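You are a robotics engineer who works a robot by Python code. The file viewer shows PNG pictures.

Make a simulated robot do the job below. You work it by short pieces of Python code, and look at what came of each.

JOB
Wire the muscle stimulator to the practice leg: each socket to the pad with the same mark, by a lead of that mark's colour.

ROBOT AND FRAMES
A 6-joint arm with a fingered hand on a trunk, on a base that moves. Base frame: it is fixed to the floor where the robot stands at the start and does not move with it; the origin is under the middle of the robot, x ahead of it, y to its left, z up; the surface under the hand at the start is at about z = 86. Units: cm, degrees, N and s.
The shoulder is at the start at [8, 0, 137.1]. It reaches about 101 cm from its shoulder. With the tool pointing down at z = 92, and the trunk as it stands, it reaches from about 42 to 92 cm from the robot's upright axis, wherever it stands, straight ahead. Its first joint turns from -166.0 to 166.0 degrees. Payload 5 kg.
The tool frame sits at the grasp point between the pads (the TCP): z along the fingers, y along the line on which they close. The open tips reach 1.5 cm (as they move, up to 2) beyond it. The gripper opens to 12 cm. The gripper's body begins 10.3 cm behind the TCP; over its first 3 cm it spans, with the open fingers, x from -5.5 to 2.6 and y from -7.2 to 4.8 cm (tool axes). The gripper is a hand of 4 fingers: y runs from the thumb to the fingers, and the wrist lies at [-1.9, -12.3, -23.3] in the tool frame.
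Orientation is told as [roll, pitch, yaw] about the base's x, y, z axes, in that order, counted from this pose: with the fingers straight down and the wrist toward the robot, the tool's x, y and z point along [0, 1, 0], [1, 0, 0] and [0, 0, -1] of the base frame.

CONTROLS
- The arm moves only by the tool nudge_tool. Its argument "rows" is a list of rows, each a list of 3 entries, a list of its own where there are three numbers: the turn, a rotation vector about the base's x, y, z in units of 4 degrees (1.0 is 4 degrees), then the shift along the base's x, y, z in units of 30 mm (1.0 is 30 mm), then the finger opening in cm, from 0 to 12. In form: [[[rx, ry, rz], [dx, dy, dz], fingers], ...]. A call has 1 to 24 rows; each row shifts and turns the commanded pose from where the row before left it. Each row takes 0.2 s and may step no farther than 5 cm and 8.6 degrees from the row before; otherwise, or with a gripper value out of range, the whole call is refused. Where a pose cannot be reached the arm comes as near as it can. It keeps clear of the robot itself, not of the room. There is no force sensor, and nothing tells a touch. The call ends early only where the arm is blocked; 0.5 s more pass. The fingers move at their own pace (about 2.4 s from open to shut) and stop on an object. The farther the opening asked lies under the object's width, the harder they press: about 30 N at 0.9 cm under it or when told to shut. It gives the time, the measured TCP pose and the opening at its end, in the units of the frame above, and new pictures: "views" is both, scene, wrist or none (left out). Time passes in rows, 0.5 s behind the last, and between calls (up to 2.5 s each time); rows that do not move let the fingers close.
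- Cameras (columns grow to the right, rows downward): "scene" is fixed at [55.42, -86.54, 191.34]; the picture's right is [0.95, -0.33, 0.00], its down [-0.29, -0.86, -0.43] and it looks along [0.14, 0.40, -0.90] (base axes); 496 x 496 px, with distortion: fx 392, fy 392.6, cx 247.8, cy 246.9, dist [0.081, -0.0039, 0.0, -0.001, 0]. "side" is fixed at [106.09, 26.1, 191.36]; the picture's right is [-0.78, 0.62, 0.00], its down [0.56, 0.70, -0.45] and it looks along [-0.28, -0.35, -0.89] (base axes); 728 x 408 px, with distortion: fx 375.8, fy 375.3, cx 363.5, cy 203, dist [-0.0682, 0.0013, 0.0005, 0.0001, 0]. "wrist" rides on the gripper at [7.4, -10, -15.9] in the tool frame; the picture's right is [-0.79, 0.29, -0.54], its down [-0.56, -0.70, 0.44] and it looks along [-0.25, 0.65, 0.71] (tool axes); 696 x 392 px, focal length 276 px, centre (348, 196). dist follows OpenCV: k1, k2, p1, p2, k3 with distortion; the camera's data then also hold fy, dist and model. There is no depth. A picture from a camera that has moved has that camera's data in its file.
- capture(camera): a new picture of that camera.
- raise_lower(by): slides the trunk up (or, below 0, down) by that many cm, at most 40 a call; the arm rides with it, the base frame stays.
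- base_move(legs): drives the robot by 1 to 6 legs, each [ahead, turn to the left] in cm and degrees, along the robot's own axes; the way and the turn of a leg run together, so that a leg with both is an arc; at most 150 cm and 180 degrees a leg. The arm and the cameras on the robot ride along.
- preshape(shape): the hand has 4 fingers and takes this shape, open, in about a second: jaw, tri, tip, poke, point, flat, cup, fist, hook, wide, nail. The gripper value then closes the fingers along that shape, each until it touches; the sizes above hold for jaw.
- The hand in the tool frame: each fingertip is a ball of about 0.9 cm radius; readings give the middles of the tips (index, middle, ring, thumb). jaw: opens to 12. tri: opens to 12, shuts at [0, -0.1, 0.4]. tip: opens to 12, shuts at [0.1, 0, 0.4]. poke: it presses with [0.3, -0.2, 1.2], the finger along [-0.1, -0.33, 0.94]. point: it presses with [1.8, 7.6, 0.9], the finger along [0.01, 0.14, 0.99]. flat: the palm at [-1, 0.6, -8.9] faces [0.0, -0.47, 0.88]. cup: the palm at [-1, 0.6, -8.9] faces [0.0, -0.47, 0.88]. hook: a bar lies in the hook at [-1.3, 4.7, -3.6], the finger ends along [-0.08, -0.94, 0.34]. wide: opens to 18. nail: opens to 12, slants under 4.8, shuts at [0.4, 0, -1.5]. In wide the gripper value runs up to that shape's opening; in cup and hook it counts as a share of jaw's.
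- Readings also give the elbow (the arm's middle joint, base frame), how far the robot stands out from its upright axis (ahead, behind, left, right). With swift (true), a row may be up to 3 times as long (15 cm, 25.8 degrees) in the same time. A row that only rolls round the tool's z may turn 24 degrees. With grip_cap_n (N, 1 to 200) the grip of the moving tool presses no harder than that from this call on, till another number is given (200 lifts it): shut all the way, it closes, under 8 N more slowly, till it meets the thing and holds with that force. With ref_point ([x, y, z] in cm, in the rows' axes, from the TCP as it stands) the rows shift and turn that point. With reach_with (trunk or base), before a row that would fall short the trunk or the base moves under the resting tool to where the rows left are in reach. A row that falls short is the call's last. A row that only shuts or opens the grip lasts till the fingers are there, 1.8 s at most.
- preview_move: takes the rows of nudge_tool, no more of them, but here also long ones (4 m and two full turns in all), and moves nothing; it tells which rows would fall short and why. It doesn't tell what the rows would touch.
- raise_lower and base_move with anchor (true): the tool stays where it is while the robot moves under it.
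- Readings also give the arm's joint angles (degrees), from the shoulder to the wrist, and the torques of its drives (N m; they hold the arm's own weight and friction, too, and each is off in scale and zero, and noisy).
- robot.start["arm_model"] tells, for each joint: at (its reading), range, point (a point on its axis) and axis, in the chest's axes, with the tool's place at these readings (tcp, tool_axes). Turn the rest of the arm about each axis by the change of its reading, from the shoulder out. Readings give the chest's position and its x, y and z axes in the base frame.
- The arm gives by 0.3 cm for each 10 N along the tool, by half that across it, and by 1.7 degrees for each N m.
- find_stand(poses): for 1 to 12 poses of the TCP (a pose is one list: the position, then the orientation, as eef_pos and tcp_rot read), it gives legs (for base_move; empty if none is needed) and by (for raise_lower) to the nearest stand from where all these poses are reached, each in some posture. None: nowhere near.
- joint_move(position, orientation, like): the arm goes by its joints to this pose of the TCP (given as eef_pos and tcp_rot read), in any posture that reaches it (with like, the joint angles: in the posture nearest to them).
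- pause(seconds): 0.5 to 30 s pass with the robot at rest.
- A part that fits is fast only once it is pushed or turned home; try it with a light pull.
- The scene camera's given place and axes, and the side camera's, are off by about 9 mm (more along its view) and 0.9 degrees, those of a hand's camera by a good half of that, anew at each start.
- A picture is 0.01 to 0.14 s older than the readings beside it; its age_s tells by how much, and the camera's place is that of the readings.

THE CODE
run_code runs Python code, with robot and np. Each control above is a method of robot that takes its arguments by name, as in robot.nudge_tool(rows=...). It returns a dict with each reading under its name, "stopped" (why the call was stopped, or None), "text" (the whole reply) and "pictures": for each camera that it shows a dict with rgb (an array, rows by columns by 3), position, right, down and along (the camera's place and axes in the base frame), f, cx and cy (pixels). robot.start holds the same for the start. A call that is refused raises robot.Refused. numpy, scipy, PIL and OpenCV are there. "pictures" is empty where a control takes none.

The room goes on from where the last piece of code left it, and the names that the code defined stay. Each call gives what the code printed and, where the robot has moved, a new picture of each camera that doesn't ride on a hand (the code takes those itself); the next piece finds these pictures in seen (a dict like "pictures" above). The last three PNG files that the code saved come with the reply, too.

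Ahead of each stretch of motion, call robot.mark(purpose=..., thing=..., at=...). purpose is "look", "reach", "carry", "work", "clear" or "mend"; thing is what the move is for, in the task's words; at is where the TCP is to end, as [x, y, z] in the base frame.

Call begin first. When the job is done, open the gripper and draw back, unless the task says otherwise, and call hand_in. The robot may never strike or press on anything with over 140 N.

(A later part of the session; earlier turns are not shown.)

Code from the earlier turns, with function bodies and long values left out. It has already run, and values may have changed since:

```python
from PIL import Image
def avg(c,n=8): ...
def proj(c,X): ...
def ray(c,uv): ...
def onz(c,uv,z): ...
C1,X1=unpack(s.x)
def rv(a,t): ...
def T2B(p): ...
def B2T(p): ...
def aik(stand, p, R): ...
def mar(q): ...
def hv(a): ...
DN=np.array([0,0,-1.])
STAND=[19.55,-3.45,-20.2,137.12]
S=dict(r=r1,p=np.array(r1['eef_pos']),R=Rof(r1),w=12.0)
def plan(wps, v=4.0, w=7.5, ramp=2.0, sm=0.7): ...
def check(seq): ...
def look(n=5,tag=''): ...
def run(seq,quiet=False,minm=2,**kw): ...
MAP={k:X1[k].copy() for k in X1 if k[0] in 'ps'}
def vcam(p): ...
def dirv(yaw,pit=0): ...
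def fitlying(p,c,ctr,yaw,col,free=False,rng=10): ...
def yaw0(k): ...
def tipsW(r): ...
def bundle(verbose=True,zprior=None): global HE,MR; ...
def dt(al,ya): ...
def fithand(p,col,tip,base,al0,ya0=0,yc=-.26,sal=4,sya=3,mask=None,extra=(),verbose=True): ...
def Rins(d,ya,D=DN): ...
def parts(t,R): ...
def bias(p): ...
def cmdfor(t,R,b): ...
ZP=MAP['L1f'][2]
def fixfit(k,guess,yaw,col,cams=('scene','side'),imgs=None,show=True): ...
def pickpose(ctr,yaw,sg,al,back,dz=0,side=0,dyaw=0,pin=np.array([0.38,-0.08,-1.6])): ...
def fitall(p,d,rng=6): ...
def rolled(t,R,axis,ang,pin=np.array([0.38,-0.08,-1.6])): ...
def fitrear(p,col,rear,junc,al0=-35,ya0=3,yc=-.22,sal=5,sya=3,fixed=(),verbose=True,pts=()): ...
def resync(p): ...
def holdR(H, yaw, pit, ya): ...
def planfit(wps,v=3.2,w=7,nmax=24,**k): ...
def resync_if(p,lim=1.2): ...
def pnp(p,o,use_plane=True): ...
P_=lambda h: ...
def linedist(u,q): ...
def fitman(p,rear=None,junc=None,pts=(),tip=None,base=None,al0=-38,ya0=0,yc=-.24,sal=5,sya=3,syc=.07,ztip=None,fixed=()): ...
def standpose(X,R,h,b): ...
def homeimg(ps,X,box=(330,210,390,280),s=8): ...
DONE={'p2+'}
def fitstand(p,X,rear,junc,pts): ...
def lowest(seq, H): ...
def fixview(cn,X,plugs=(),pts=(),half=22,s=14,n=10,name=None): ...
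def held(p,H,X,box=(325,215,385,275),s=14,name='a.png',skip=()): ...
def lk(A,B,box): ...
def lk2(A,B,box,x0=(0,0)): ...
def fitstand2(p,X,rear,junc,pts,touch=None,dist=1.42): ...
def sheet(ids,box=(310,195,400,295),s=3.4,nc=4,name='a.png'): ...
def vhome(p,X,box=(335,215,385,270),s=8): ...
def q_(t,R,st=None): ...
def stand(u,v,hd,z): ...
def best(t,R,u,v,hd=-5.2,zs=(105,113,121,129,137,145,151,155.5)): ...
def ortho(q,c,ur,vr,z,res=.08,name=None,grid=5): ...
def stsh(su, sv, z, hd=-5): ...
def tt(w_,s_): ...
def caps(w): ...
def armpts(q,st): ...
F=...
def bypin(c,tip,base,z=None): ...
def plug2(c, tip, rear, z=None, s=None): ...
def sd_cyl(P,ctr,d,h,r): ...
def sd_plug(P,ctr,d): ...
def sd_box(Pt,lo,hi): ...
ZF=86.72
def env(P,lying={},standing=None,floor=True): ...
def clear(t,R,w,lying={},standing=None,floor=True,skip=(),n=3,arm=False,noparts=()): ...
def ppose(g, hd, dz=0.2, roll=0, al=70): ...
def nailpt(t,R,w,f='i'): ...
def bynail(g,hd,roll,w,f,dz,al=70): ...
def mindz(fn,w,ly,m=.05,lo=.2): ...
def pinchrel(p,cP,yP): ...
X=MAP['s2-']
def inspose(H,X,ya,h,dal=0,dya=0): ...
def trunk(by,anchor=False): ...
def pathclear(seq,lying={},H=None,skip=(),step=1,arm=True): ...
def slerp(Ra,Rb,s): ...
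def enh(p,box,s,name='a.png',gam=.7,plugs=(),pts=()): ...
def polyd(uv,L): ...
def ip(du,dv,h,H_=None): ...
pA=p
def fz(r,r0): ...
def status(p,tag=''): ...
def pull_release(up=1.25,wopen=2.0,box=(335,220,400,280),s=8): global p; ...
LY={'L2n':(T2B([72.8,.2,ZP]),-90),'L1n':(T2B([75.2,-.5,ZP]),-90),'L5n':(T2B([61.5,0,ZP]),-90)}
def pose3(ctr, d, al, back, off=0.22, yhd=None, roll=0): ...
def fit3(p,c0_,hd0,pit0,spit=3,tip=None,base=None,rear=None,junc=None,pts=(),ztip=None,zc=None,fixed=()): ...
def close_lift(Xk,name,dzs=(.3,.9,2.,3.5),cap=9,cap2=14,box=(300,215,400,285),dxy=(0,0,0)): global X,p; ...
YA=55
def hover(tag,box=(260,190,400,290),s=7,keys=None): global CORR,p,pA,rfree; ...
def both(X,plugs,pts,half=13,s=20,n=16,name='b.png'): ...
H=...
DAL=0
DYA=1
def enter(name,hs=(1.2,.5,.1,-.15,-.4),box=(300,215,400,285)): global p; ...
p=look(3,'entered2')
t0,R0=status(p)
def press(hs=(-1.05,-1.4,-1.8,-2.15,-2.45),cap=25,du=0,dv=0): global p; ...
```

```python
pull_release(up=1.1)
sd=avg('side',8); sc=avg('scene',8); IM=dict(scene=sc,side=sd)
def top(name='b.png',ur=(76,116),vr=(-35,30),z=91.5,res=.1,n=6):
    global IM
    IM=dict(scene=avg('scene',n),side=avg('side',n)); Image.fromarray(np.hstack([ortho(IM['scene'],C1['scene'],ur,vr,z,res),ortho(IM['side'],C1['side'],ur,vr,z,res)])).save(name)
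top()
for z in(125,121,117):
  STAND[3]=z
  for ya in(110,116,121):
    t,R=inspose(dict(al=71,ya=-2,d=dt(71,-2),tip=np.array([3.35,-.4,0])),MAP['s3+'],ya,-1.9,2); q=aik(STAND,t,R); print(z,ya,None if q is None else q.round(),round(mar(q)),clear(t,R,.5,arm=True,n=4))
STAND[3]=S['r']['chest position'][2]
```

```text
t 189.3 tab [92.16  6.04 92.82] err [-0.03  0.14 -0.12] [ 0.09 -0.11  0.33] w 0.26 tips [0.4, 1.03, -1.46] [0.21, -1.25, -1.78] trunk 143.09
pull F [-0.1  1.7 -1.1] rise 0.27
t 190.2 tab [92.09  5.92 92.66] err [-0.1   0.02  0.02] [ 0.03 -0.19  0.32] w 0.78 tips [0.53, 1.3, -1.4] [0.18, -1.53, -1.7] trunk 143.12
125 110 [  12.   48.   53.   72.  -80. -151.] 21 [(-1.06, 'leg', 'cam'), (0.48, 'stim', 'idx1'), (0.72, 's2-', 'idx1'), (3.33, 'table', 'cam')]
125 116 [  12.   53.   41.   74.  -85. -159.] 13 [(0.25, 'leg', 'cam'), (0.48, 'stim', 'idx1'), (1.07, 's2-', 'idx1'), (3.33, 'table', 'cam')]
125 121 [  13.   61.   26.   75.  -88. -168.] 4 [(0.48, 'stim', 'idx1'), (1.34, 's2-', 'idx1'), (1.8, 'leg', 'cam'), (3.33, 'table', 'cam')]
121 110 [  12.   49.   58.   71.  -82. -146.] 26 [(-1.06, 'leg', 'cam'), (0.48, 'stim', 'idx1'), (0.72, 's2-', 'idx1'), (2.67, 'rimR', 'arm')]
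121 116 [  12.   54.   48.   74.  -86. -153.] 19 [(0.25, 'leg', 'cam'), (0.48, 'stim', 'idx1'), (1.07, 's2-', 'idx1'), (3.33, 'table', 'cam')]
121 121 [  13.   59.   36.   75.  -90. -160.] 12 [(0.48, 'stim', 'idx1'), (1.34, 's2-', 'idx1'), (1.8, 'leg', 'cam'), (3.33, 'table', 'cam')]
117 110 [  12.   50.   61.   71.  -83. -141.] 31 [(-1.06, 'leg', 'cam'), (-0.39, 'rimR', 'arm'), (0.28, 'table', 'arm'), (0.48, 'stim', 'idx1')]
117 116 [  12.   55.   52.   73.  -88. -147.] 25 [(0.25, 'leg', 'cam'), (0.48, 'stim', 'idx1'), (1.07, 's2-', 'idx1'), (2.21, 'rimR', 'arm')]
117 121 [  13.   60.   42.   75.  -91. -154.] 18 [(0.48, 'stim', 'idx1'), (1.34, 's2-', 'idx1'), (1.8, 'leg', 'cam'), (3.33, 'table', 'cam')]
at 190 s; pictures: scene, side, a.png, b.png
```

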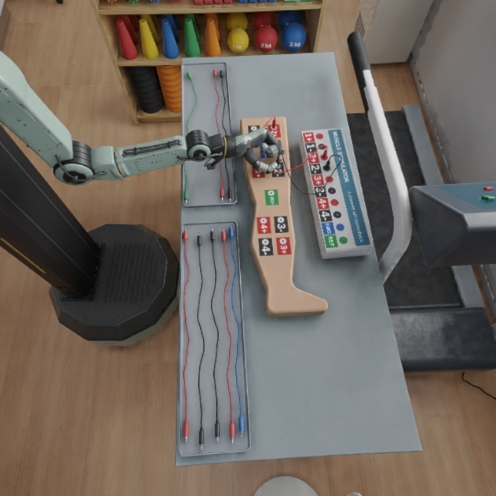

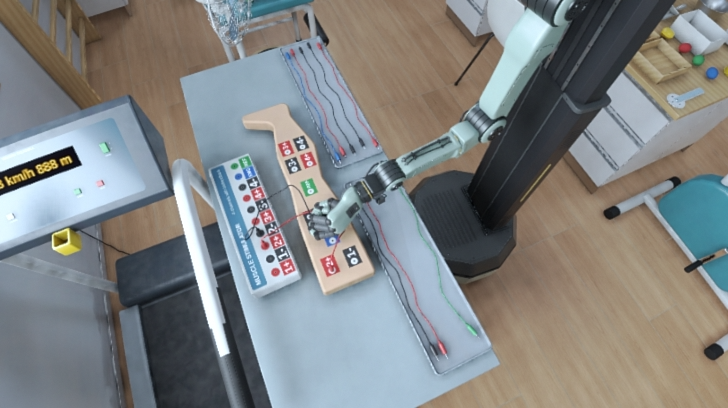

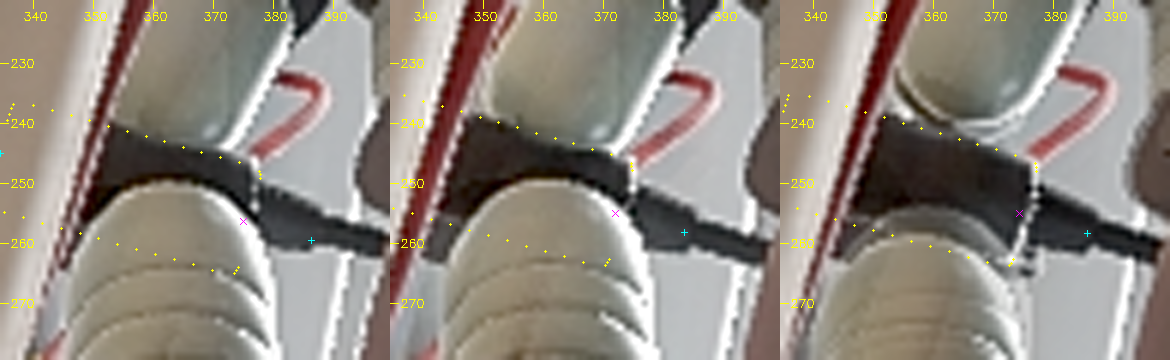

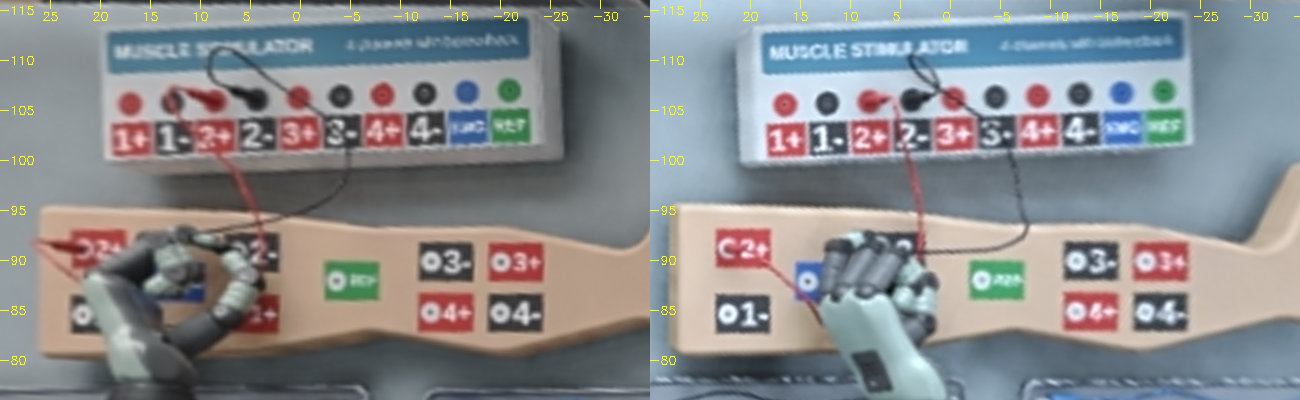

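```python
DONE.add('p2-')
def retreat(back=1.8,up=5.5,w=2.2):
    p0=S['p'].copy(); R=S['R']; f_=hv(YA-90)
    return [(p0+[0,0,2.4]-.2*f_,R,w,.35),(p0+[0,0,up]-back*f_,R,w,.6)]
LY.update({k:F[k] for k in('L2f','L1f','L5f')})
th,Rh=ppose(F['L2f'][0]+T2B([-1.2,-1.5,0]),90,5.,8)
robot.mark(purpose='reach',thing='red lead, far plug',at=[float(x) for x in th-[0,0,4.7]])
seq=planfit(retreat()+[(T2B([84,14,106]),slerp(S['R'],Rh,.25),2.2),(th+T2B([1,-6,5]),slerp(S['R'],Rh,.95),2.),(th,Rh,1.9,.6)],v=4,w=7.5,ramp=2); print(check(seq),pathclear(seq[4:],LY))
r=run(seq)
p=look(6,'hov L2f'); F=fitall(p,{k:F[k] for k in('L2f','L5f')}); 
enh(p,(270,170,430,330),5.5,gam=.8,plugs=[(c,dirv(y)) for c,y in list(F.values())+[LY['L1f']]]);
```

```text
(21, 'margin', np.float64(25.8), 'min|q6|', 19, 'maxstep', 10) ((3.67, 'L2f', 'idx1'), 16)
t 195.0 tab [71.57 50.98 90.63] err [-0.11 -0.01 -0.07] [-0.2  -0.1   0.17] w 1.98 tips [0.35, 1.95, -1.5] [0.3, -2.08, -1.64] trunk 143.12
L2f [72.51 52.29] 90.7 29 0.13
L5f [63.1  51.35] 105.7 0 nan
at 195 s; pictures: scene, side, a.png
```

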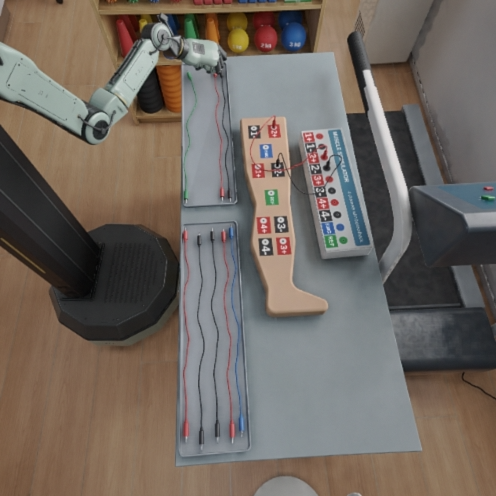

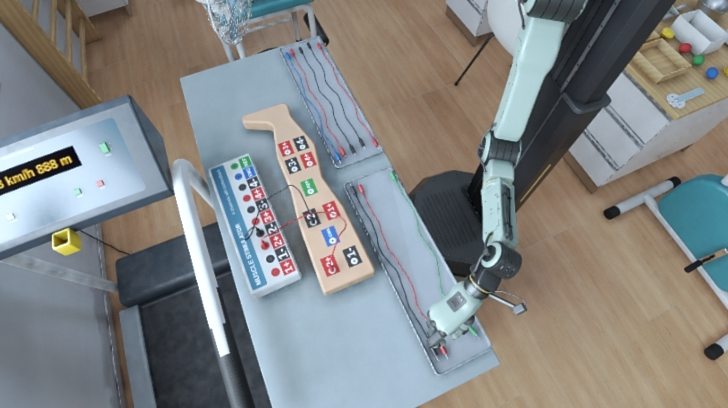

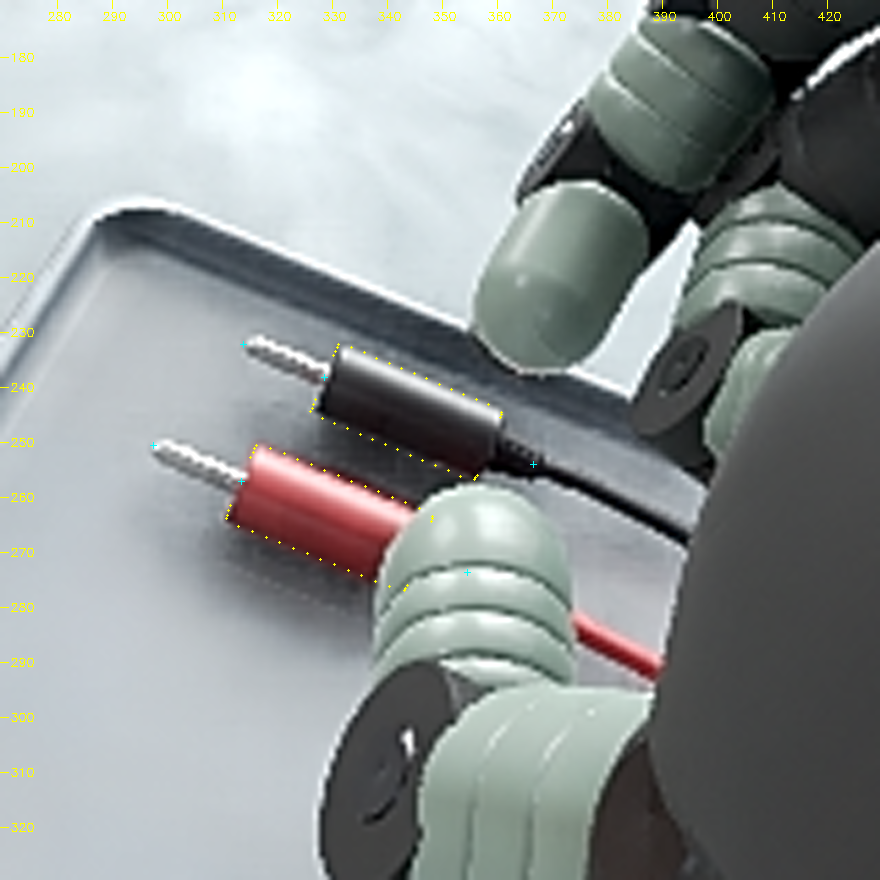

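```python
def scoop(ctr,gf,hd,f,ly,w=1.9,roll0=10,vo=-.35,yaw0=None,go=True,dzf=.22,gap=.68,al=70):
    # nail f ('i' or 't') comes down beside the plug and sweeps it to the floor point gf
    sgn=1 if f=='i' else -1; yaw0=hd if yaw0 is None else yaw0
    n0=ctr+sgn*gap*dirv(yaw0-90)+vo*dirv(yaw0); tf,Rf=ppose(gf,hd,dzf,0,al); n1=nailpt(tf,Rf,w,f); L=np.linalg.norm((n1-n0)[:2])
    ss=[0]+list(np.array([.6,1.15]+list(np.arange(1.9,L-.4,.8)))/L); W=[]; dzs=[]
    for s in ss:
        ro=sgn*roll0*max(0,1-s*1.15); fn=lambda dz:bynail(n0+(n1-n0)*s,hd,ro,w,f,dz,al)
        dz=mindz(fn,w,ly,m=.04,lo=dzf+.05+abs(ro)*.06); W.append(fn(dz)); dzs.append((round(dz,2),round(nailpt(*W[-1],w,f)[2]-ZF,2)))
    W.append((tf,Rf)); print('sweep %.1f'%L,dzs,clear(tf,Rf,w,ly,floor=False),mar(aik(STAND,tf,Rf)).round())
    if not go: return W
    b=(bias(p)[0]*[.5,.5,0]+[0,0,-.06],bias(p)[1]); W0=(W[0][0]+[0,0,1.1],W[0][1])
    seq=plan([(*cmdfor(*W0,b),w),(*cmdfor(*W[0],b),w,.35)],v=2,ramp=1,sm=.3)+[(*cmdfor(*x,b),w) for x in W[1:]]
    r=run(seq); print(tipsW(r)[:,2]); return W
LY['L1f']=(T2B([74.92,51.75,ZP]),90); LY['L2f']=F['L2f']
ly={k:v for k,v in LY.items() if k!='L2f'}
W=scoop(F['L2f'][0],T2B([69.5,51.55,0]),94,'i',ly,yaw0=90)
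p=look(4,'down L2f'); f=fitlying(p,vcam(p),T2B([69.8,52.1,ZP]),96,'red',rng=10); pinchrel(p,f['c'],f['yaw']); enh(p,(295,195,410,290),7,gam=.8,plugs=[(f['c'],dirv(f['yaw']))]);
```

```text
sweep 2.6 [(np.float64(0.99), np.float64(0.9)), (np.float64(0.87), np.float64(0.71)), (np.float64(0.76), np.float64(0.55)), (np.float64(0.64), np.float64(0.36))] [(0.1, 'L1f', 'idx2'), (0.33, 'L5f', 'th1'), (1.66, 'rimL', 'idx2')] 53.0
t 197.2 tab [69.47 51.74 85.84] err [-0.18  0.03 -0.11] [ 0.13 -0.18 -0.08] w 2.0 tips [0.35, 1.95, -1.5] [0.3, -2.08, -1.64] trunk 143.08
[87.37 87.48]
pinch: along -0.57  side(+=index) -0.43  dz 0.24  hand hd 93.7 plug 98.0
at 197 s; pictures: scene, side, a.png
```

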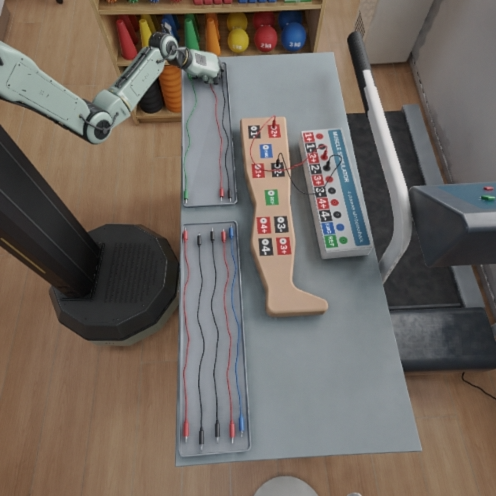

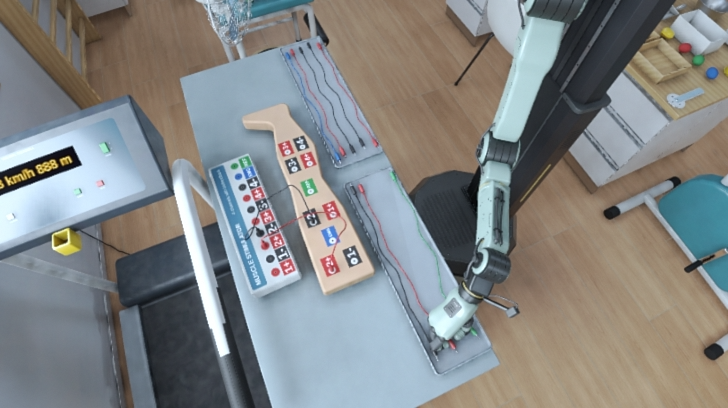

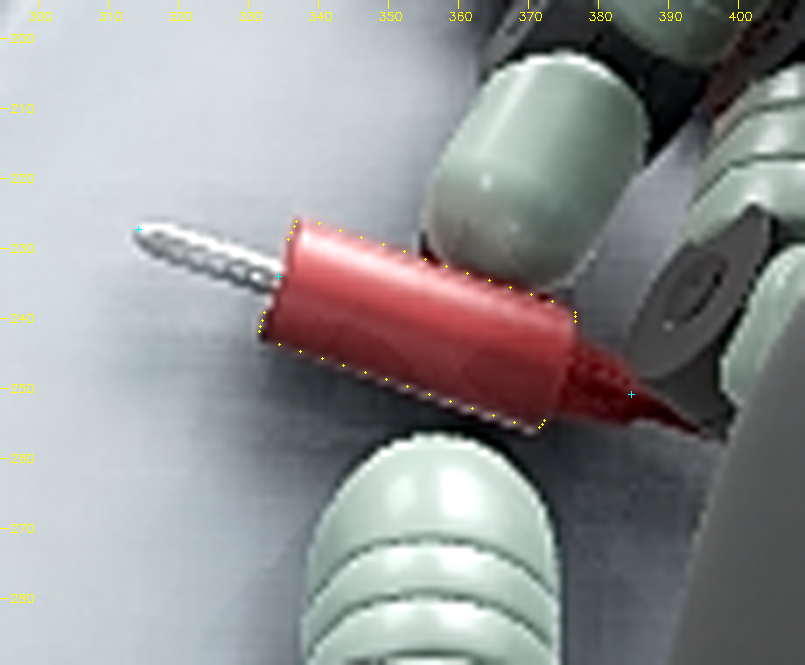

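```python
def close_drag(Xk,name,to,cap=9,cap2=14,yaw=0):
    global p,X
    p0=S['p'].copy(); R=S['R']
    r=run([(p0,R,0.),(p0,R,0.)],grip_cap_n=cap); print(tipsW(r)[:,2])
    if r['width']>.3:
        X=MAP[Xk]; robot.mark(purpose='carry',thing=name,at=[float(x) for x in X+[0,0,4]])
        seq=[(p0+[0,0,.3],R,0.),(p0+[0,0,.9],R,0.)]; S0=dict(S); S['p']=p0+[0,0,.9]; seq+=plan([(p0+[0,0,2.6],R,0.,.6),(p0+T2B(to),rv([0,0,1],yaw)@R,0.)],v=2.5,ramp=1.5); S.update(S0)
        r=run(seq,grip_cap_n=cap2)
    p=look(4,'lift '+Xk); enh(p,(300,215,400,285),9,gam=.8)
close_drag('s3+','red lead plug to socket 3+',(-1.5,6.3,8))
top(ur=(57,82),vr=(-8,25),z=ZP,res=.07,n=4)
```

```text
t 198.1 tab [69.45 51.75 85.87] err [-0.2   0.04 -0.08] [ 0.13 -0.18 -0.08] w 0.65 tips [0.45, 1.07, -1.47] [0.34, -1.51, -1.74] trunk 143.08
[87.41 87.62]
t 200.3 tab [68.02 58.   93.89] err [-0.14 -0.01 -0.06] [ 0.04 -0.29 -0.08] w 0.43 tips [0.55, 1.01, -1.42] [0.34, -1.51, -1.74] trunk 143.08
at 200 s; pictures: scene, side, a.png, b.png
```

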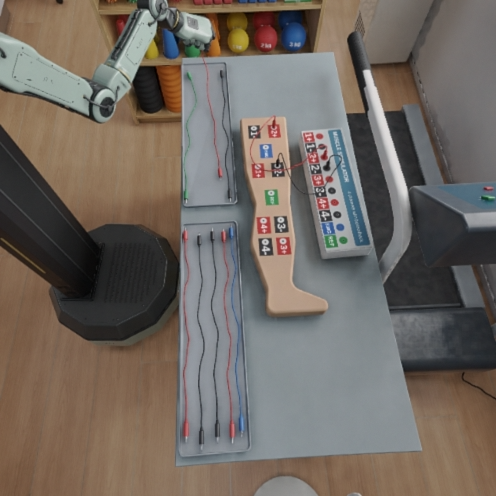

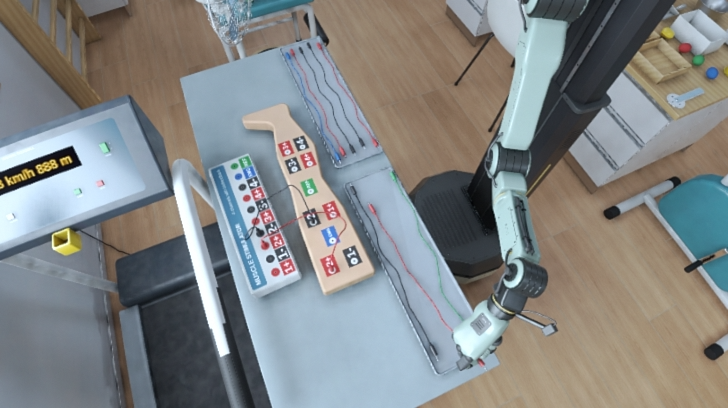

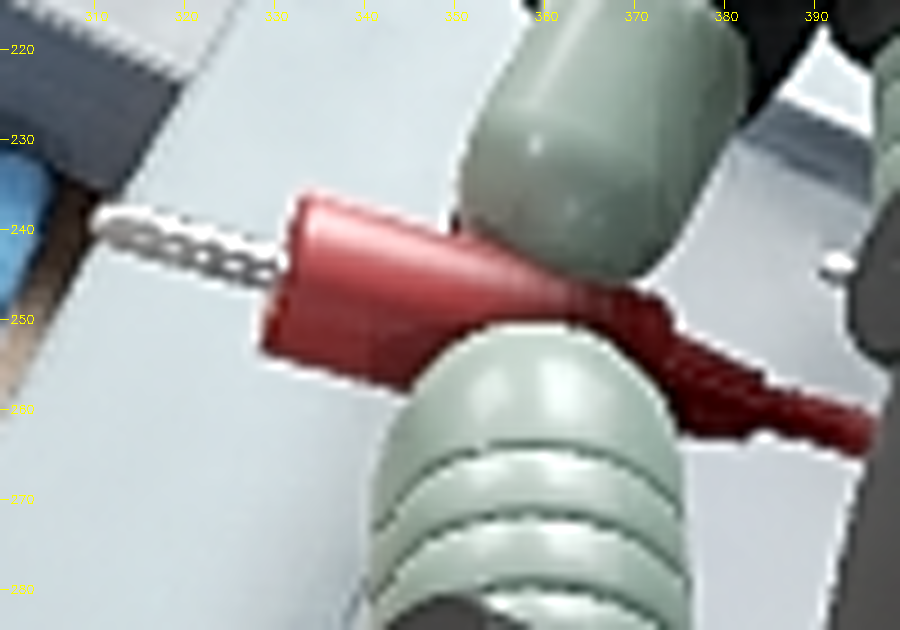

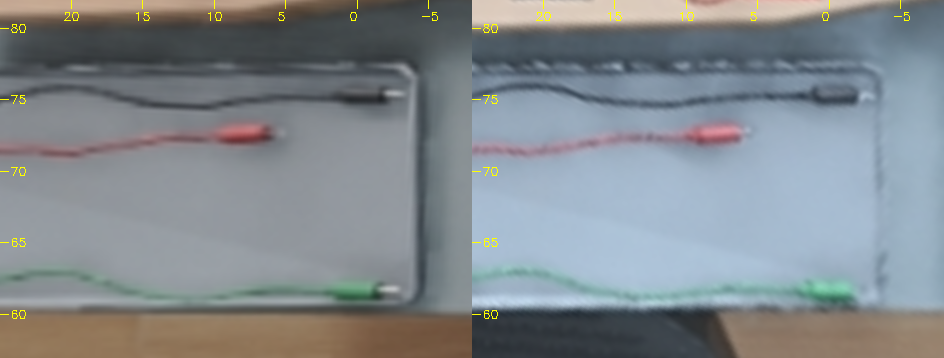

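```python
H=fitman(p,tip=(309.6,238.7),base=(330.7,244.9),junc=(383.5,259.3),pts=[(334,236.0),(347,239.4),(330,254),(343,257.7),(371,247)],al0=70,ya0=-5,sal=2,sya=6,yc=-.25,syc=.05)
YA=119; DAL=2; DYA=1; LY.pop('L2f'); LY['L2n']=(T2B([72.4,8,ZP]),-88)
t,R=inspose(H,X+T2B([0,-1.2,0]),YA,2.6,DAL,DYA); z0=STAND[3]; STAND[3]=121
seq=planfit([(T2B([80,48,104]),slerp(S['R'],R,.3),0.),(T2B([99,14,108]),slerp(S['R'],R,.85),0.),(t+T2B([0,-1,6]),R,0.),(t,R,0.,.6)],v=4.2,w=7,ramp=2.5); print(check(seq),pathclear(seq,LY),[int(B2T(armpts(aik(STAND,a,b_),STAND)[0][0])[2]) for a,b_,w in seq[::3]]); STAND[3]=z0
```

```text
in hand [ 0.76 -0.36 -1.02 68.98 -6.71] sd [0.05 0.07 0.11 2.21 1.3 ] tip [ 3.31 -0.68 -0.04] worst 2.1 pinch behind centre 0.53 off axis 0.35
(24, 'margin', np.float64(14.8), 'min|q6|', 83, 'maxstep', 13) ((-0.98, 'rimL', 'arm'), 13) [92, 92, 93, 91, 91, 94, 101, 105]
at 200 s; pictures: none, as the robot has not moved
```

```python
r=trunk(-10,True)
t,R=inspose(H,X+T2B([0,-1.5,0]),YA,2.4,DAL,DYA); th=t+[0,0,12]
seq=planfit([(T2B([80,48,103]),slerp(S['R'],R,.3),0.),(T2B([99,13,109]),slerp(S['R'],R,.85),0.),(th,R,0.,.8)],v=4.2,w=7,ramp=2.5); print(check(seq),pathclear(seq,LY))
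r=run(seq); r=trunk(-12)
hover('hov s3+',keys=('s3-','s4+','s1+','s1-','s4-'),box=(250,190,400,310),s=6.5)
both(X,[],[X,MAP['s3-'],MAP['s2-']],half=30,s=9,n=8)
```

```text
t 202.5 trunk 133.18 tab [68.08 57.99 94.02] err [-0.07 -0.02  0.07] w 0.43 None
(24, 'margin', np.float64(21.0), 'min|q6|', 70, 'maxstep', 11) ((7.34, 'rimL', 'idx1'), 0)
t 207.9 tab [106.84  -0.66 109.29] err [-0.24 -0.02 -0.09] [ 0.27  0.12 -0.  ] w 0.36 tips [0.55, 1.01, -1.42] [0.3, -1.37, -1.72] trunk 133.19
t 209.9 trunk 121.3 tab [106.9   -0.63  97.4 ] err [-0.19  0.    0.02] w 0.36 None
   s2+ [305.87 183.11] [-0.04 -0.45] r 1.13 n 38 rms 0.033 con 77
   s2- [294.15 200.57] [ 0.01 -0.47] r 1.17 n 42 rms 0.026 con 109
   s3+ [277.93 224.48] [ 0.02 -0.42] r 1.16 n 45 rms 0.011 con 105
   s3- [253.67 260.3 ] [ 0.02 -0.34] r 1.17 n 48 rms 0.012 con 140
   s4+ [212.53 321.02] [ 0.04 -0.27] r 1.18 n 48 rms 0.006 con 132
pnp ['s3-', 's4+'] [-0.12  0.2   0.03] res 0.4
tip-hole [-0.32 -1.25  2.46] bias [-0.31  0.24  0.06]
at 210 s; pictures: scene, side, a.png, b.png
```

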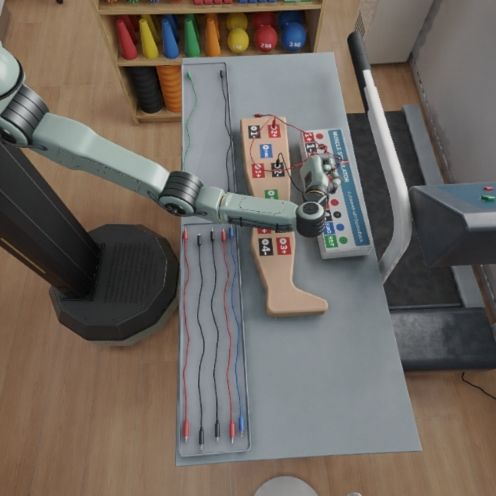

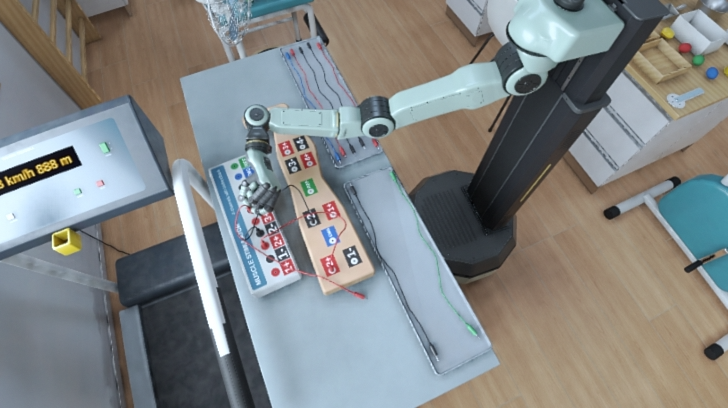

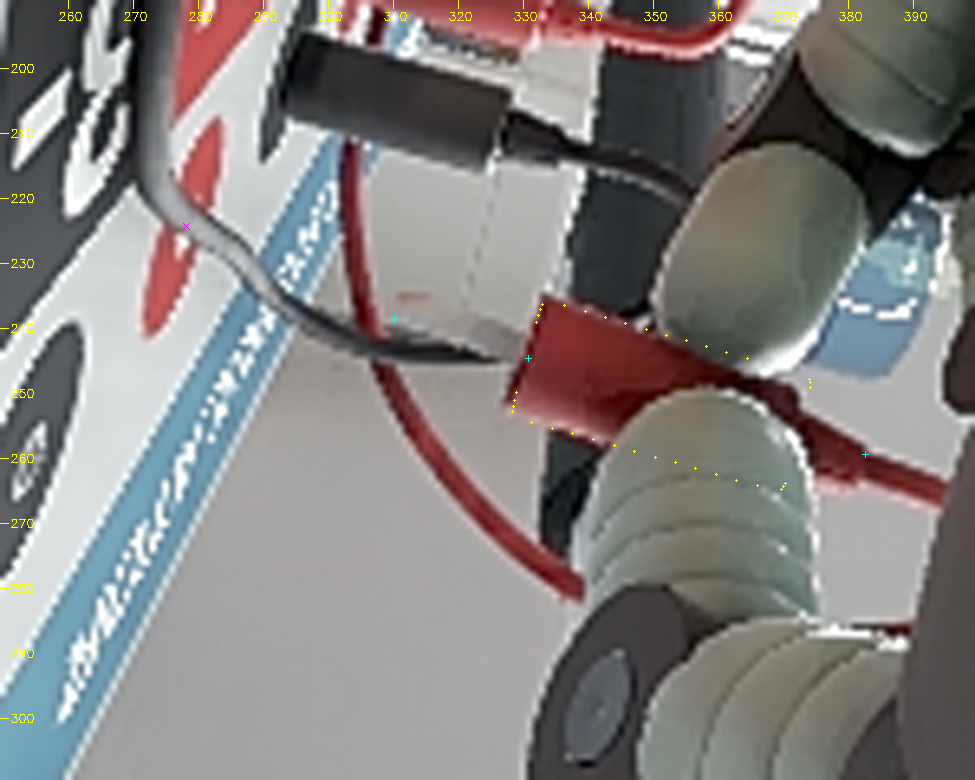

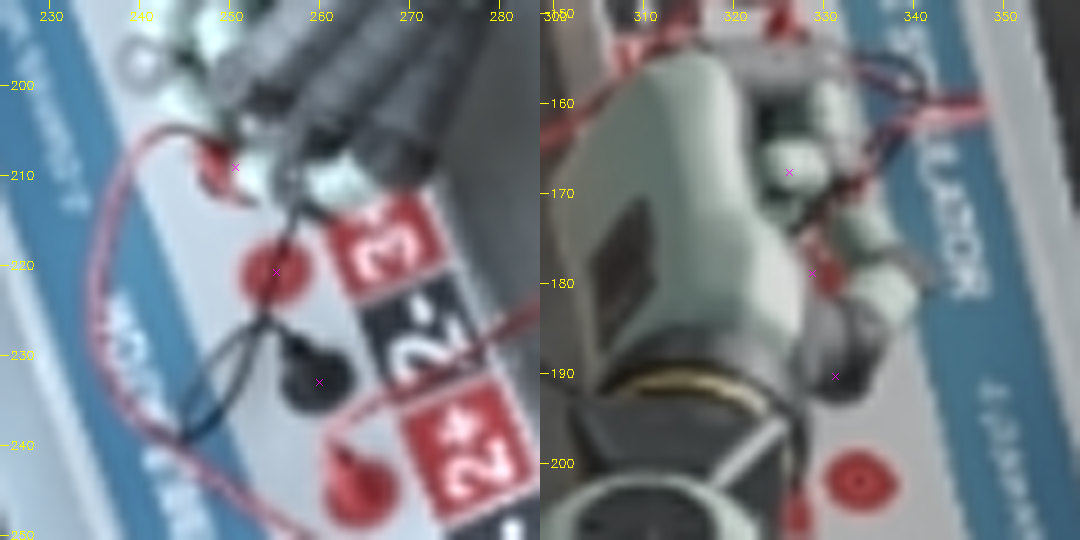

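```python
enh(p,(300,222,395,278),10,gam=.9)
top(ur=(72,116),vr=(-15,42),z=89,res=.1,n=4)
```

```text
at 210 s; pictures: a.png, b.png
```

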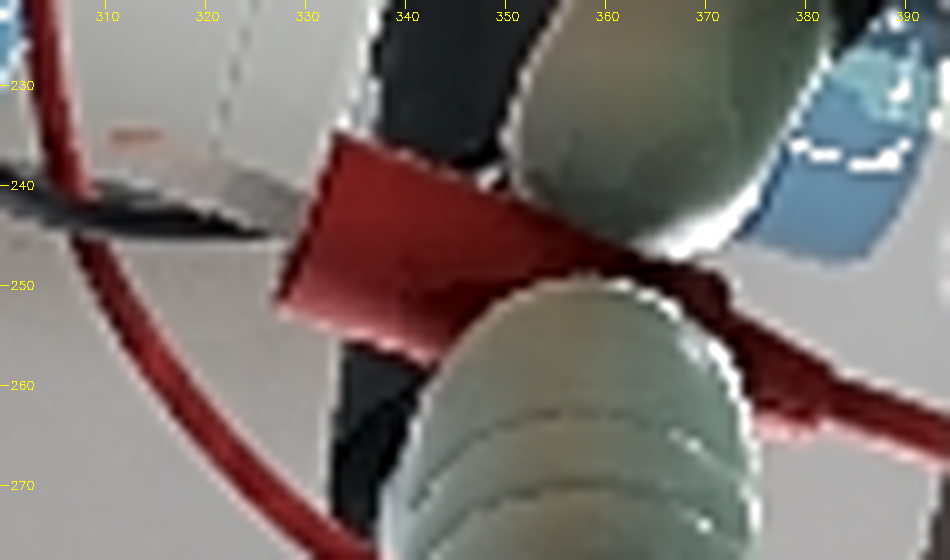

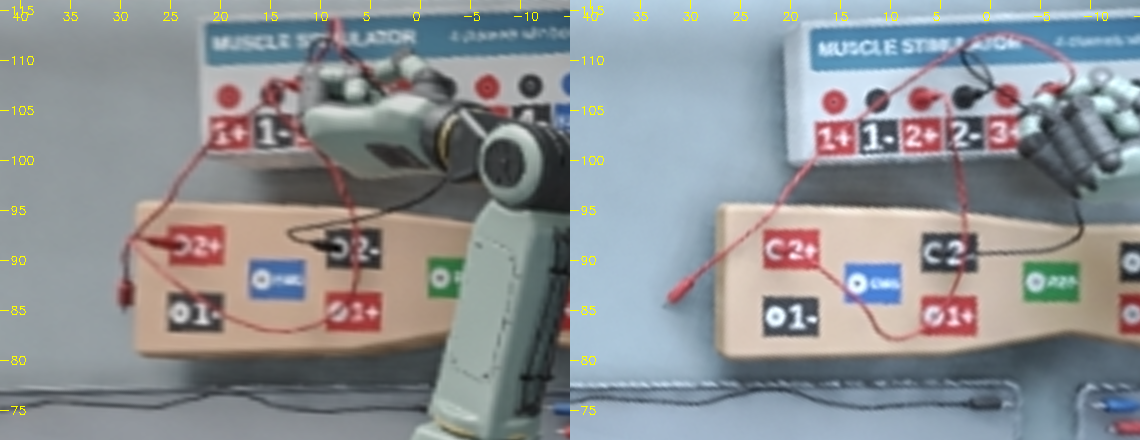

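```python
H=fitman(p,tip=(310.0,235.3),base=(330.3,243.0),junc=(381.8,262.0),pts=[(334,234.7),(346,239.3),(328,252),(341,257)],al0=71,ya0=-2,sal=2,sya=4,yc=-.25,syc=.06)
b=bias(p); DAL=2; DYA=0; LY.pop('L2n')
seq=[ip(.5,-1.,1.6),ip(.75,-.75,.8),ip(.75,-.7,.2),ip(.3,-.3,.15),ip(-.3,.3,.15),ip(-.9,.85,.15),ip(-1.3,1.2,.18),ip(-.9,.85,.4),ip(-.3,.3,.5),ip(0,0,.5)]
print(check(seq),pathclear(seq))
r=run(seq)
hover('raked',keys=('s3-','s4+','s4-'),box=(270,195,400,290),s=7)
both(X,[],[X,MAP['s3-'],MAP['s2-']],half=24,s=10,n=8)
```

```text
in hand [ 0.8  -0.36 -0.95 70.2  -2.21] sd [0.06 0.09 0.15 2.05 1.24] tip [ 3.38 -0.46 -0.02] worst 2.0 pinch behind centre 0.57 off axis 0.42
(10, 'margin', np.float64(14.1), 'min|q6|', 89, 'maxstep', 5) ((1.28, 's2-', 'idx1'), 4)
t 212.4 tab [107.16   0.59  95.38] err [-0.2   0.03 -0.1 ] [ 0.15  0.27 -0.1 ] w 0.36 tips [0.55, 1.01, -1.42] [0.3, -1.37, -1.72] trunk 121.3
   s2+ [329.62 189.38] [-0.11 -0.51] r 1.10 n 41 rms 0.044 con 67
   s3- [281.6  274.72] [ 0.11 -0.21] r 1.17 n 48 rms 0.015 con 123
   s4+ [241.39 345.85] [ 0.17 -0.16] r 1.19 n 48 rms 0.011 con 127
pnp ['s3-', 's4+'] [-0.12  0.2  -0.  ] res 0.4
tip-hole [-0.05  0.01  0.38] bias [-0.36  0.26 -0.06]
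at 212 s; pictures: scene, side, a.png, b.png
```

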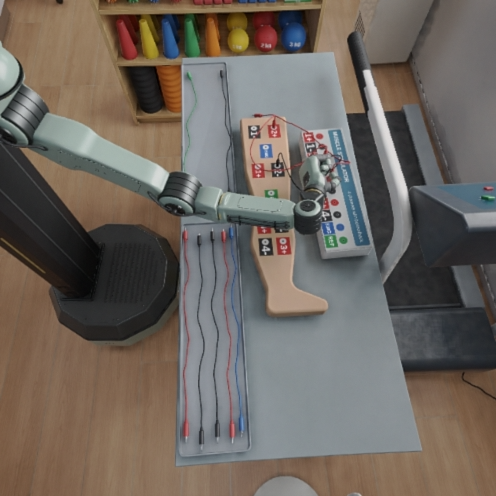

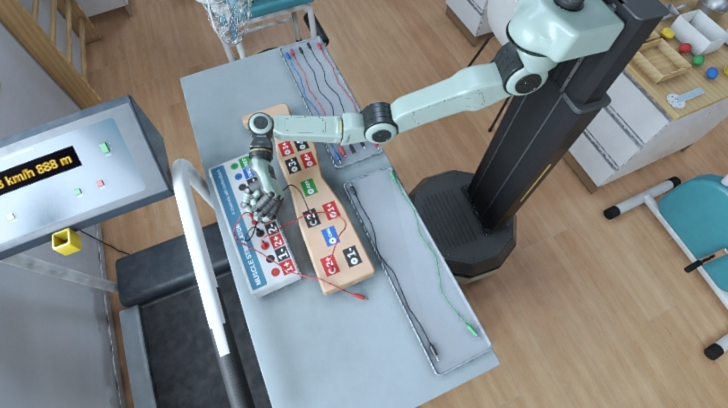

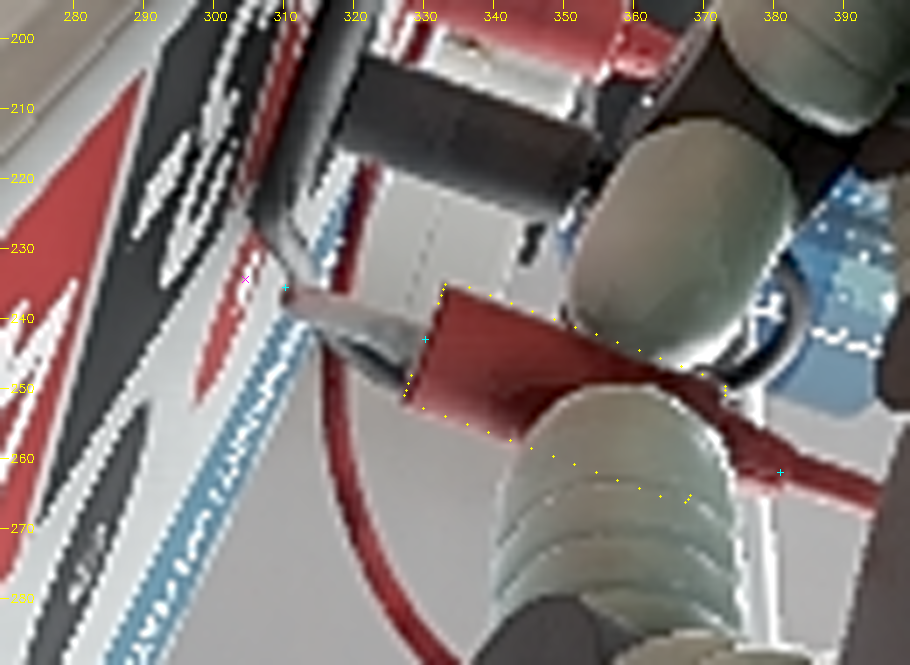

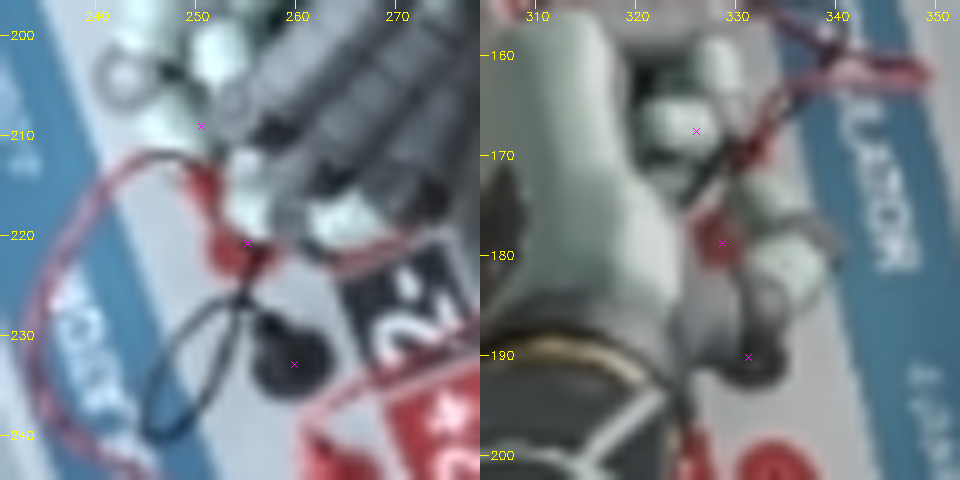

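```python
def cord3(p,wpts,SD,SC,X):
    c=vcam(p); out=[]
    for w_ in wpts:
        ds=np.arange(12,32,.03); P=c['t']+np.outer(ds,ray(c,w_)[0]); e1=polyd(proj(C1['side'],P),SD) if SD else 0*ds; e2=polyd(proj(C1['scene'],P),SC) if SC else 0*ds
        bad=100*(P[:,2]<X[2]+.1); i=(e1+e2+bad).argmin(); i1=(e1+bad).argmin(); i2=(e2+bad).argmin(); print(w_,B2T(P[i]-X),e1[i].round(1),e2[i].round(1),'| side only',B2T(P[i1]-X),'scene only',B2T(P[i2]-X))
cord3(p,[(314,205),(309,222),(312.5,232),(320,243),(327,249)],[(258,218),(256.5,222),(254.8,227),(252.5,234),(249.5,239)],[(318,181),(323.5,176),(329,170),(334.5,164.5),(340,160)],X)
```

```text
(314, 205) [-2.45 -0.58  0.1 ] 5.1 1.9 | side only [-2.45 -0.58  0.1 ] scene only [-2.45 -0.58  0.1 ]
(309, 222) [-1.23 -0.51  0.1 ] 0.8 4.2 | side only [-1.23 -0.51  0.1 ] scene only [-1.23 -0.51  0.1 ]
(312.5, 232) [1.69 3.59 0.1 ] 0.4 1.5 | side only [1.18 2.71 0.19] scene only [1.69 3.59 0.1 ]
(320, 243) [3.3  5.07 0.86] 1.1 0.7 | side only [3.25 4.99 0.86] scene only [3.66 5.66 0.83]
(327, 249) [3.71 5.19 1.6 ] 3.1 0.3 | side only [3.58 4.99 1.6 ] scene only [3.88 5.47 1.59]
at 212 s; pictures: none, as the robot has not moved
```

```python
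print(B2T(onz(C1['scene'],[(318,181),(323.5,176)],X[2]+.2)-X),B2T(onz(C1['side'],[(258,218),(256.5,222)],X[2]+.2)-X))
b=bias(p)
seq=[ip(-.3,-1.3,.7),ip(-1.2,-3.0,.7),ip(-2.0,-3.8,.35),ip(-2.3,-3.3,.14),ip(-2.6,-2.0,.14),ip(-2.9,-.6,.14),ip(-3.1,.8,.14),ip(-3.0,1.9,.14),ip(-2.4,2.0,.14),ip(-1.7,1.2,.25),ip(-.8,.4,.45),ip(-.2,.1,.5),ip(0,0,.5)]
print(check(seq),pathclear(seq))
r=run(seq)
hover('raked2',keys=('s3-','s4+','s4-'),box=(270,195,400,290),s=7)
both(X,[],[X,MAP['s3-'],MAP['s2-']],half=24,s=10,n=8)
```

```text
[[-3.44 -0.7   0.2 ]
 [-1.5   1.01  0.2 ]] [[-1.02 -0.43  0.2 ]
 [-0.26  0.61  0.2 ]]
(13, 'margin', np.float64(17.3), 'min|q6|', 89, 'maxstep', 5) ((1.26, 'leg', 'cam'), 5)
t 215.8 tab [107.2    0.67  95.42] err [-0.21  0.11 -0.18] [0.08 0.04 0.  ] w 0.36 tips [0.55, 1.01, -1.42] [0.3, -1.37, -1.72] trunk 121.3
   s3+ [303.13 232.61] [-0.12 -0.57] r 1.14 n 48 rms 0.024 con 86
   s3- [279.86 272.42] [-0.1  -0.44] r 1.15 n 48 rms 0.011 con 128
   s4+ [238.73 342.99] [-0.05 -0.31] r 1.16 n 48 rms 0.012 con 130
pnp ['s3-', 's4+'] [-0.09  0.2   0.04] res 0.5
tip-hole [0.05 0.02 0.49] bias [-0.33  0.28 -0.07]
at 216 s; pictures: scene, side, a.png, b.png
```

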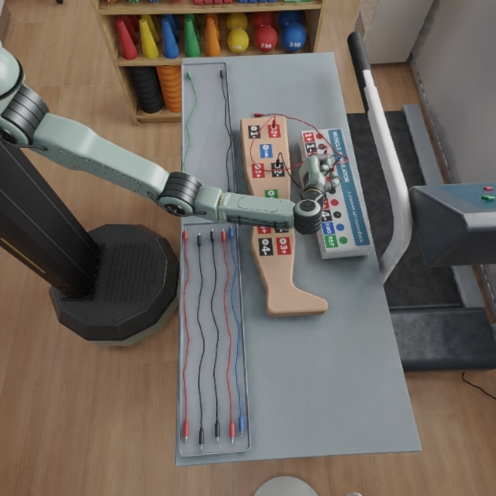

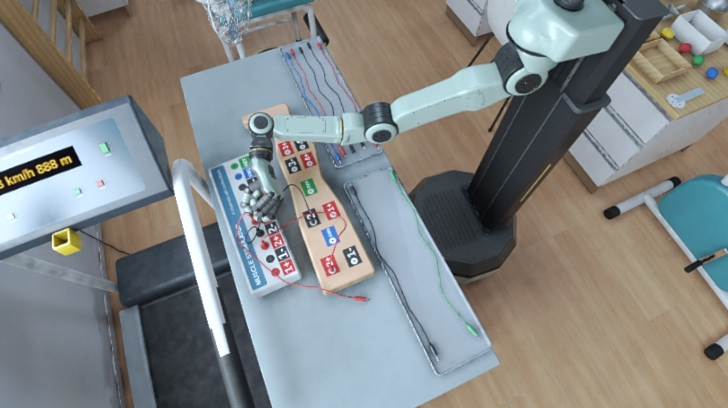

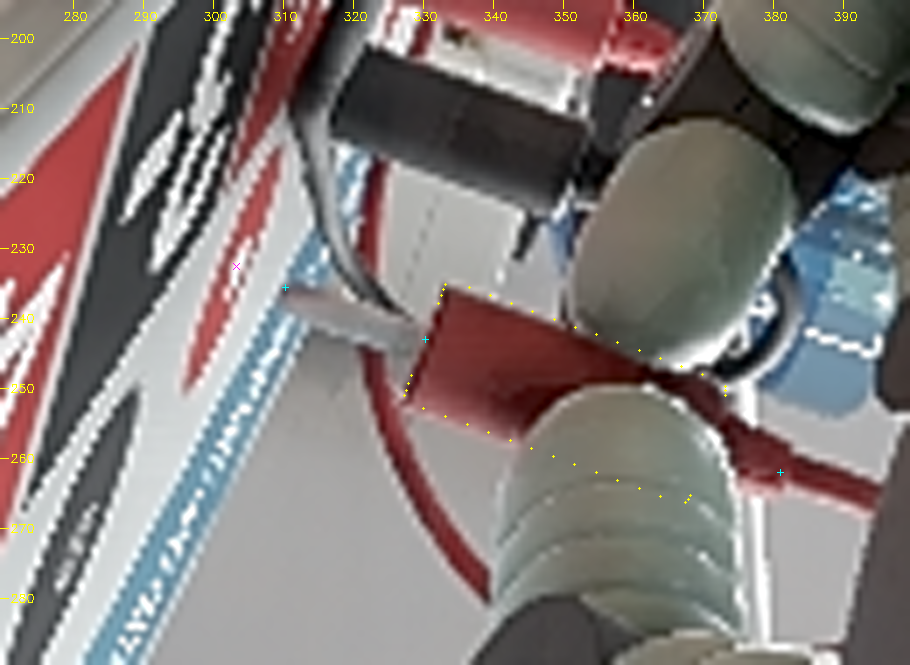

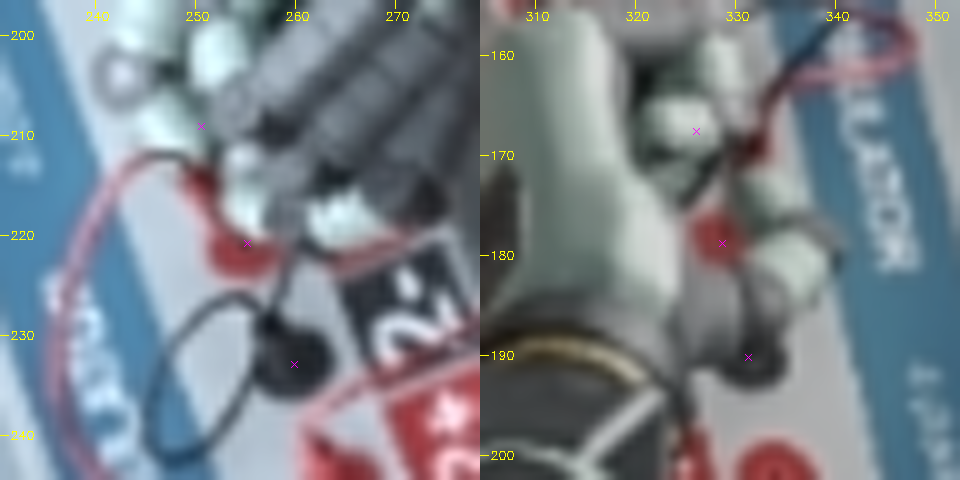

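```python
b=bias(p)
enter('red lead plug into socket 3+',hs=(.15,-.15,-.45,-.7))
```

```text
(4, 'margin', np.float64(16.2), 'min|q6|', 89, 'maxstep', 0) [(0.51, 'stim', 'idx1'), (1.15, 's2-', 'idx1'), (1.24, 'leg', 'cam')]
t 217.1 tab [107.09   0.76  94.47] err [-0.29  0.24  0.06] [-0.04  0.02  0.06] w 0.34 tips [0.62, 1.02, -1.37] [0.25, -1.38, -1.74] trunk 121.3
 tip-hole [-0.03  0.09 -0.54] F [0.3 0.5 2.8] w 0.34 slip [3.14 1.1 ]
rear [6.21 1.9 ]
at 217 s; pictures: scene, side, a.png
```

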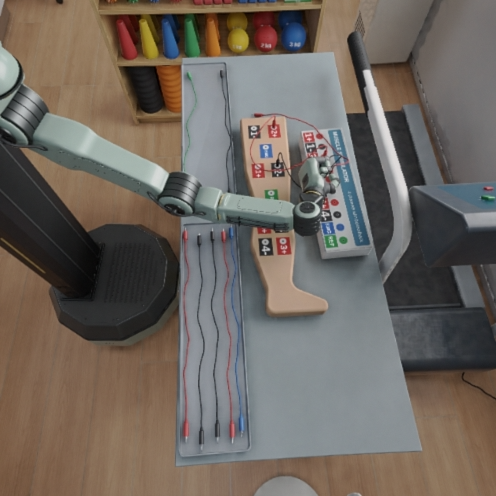

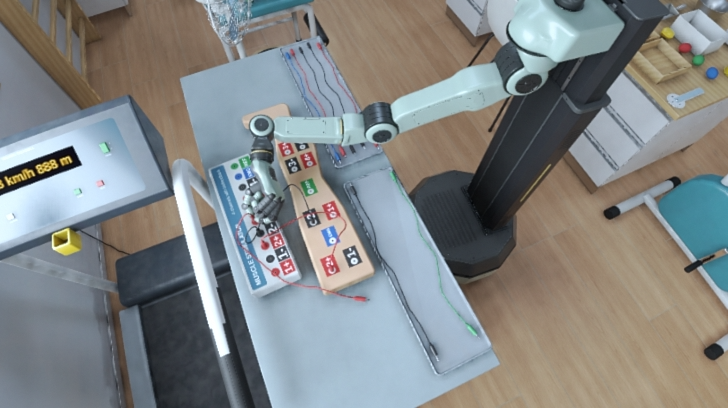

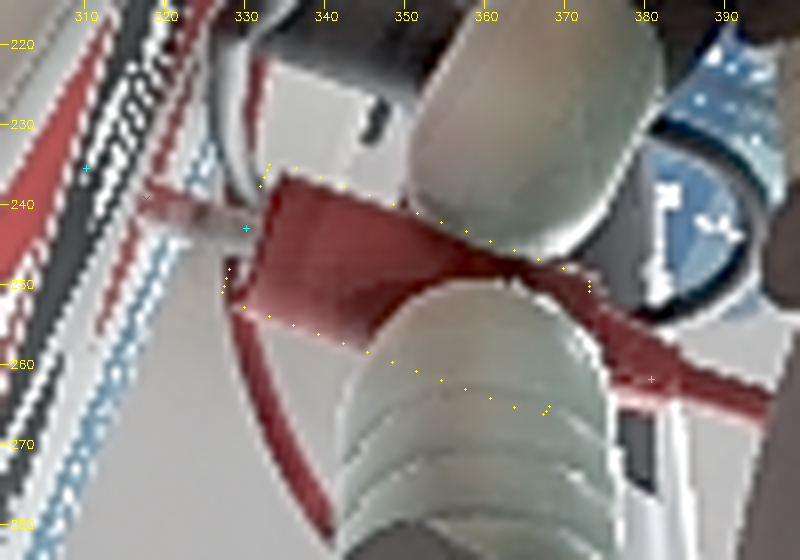

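```python
press(hs=(-.9,-1.3,-1.7,-2.1,-2.45,-2.7),cap=26,dv=-.08)
```

```text
t 218.7 tab [107.08   0.44  93.36] err [-0.31 -0.01  0.95] [ 0.06 -0.37 -0.05] w 0.13 tips [0.53, 1.01, -1.4] [0.1, -1.29, -1.76] trunk 121.35
 tip-hole [-0.01 -0.17 -1.66] F [ 0.2  0.2 15.3] w 0.13 slip [7.41 1.71]
at 219 s; pictures: scene, side, a.png
```

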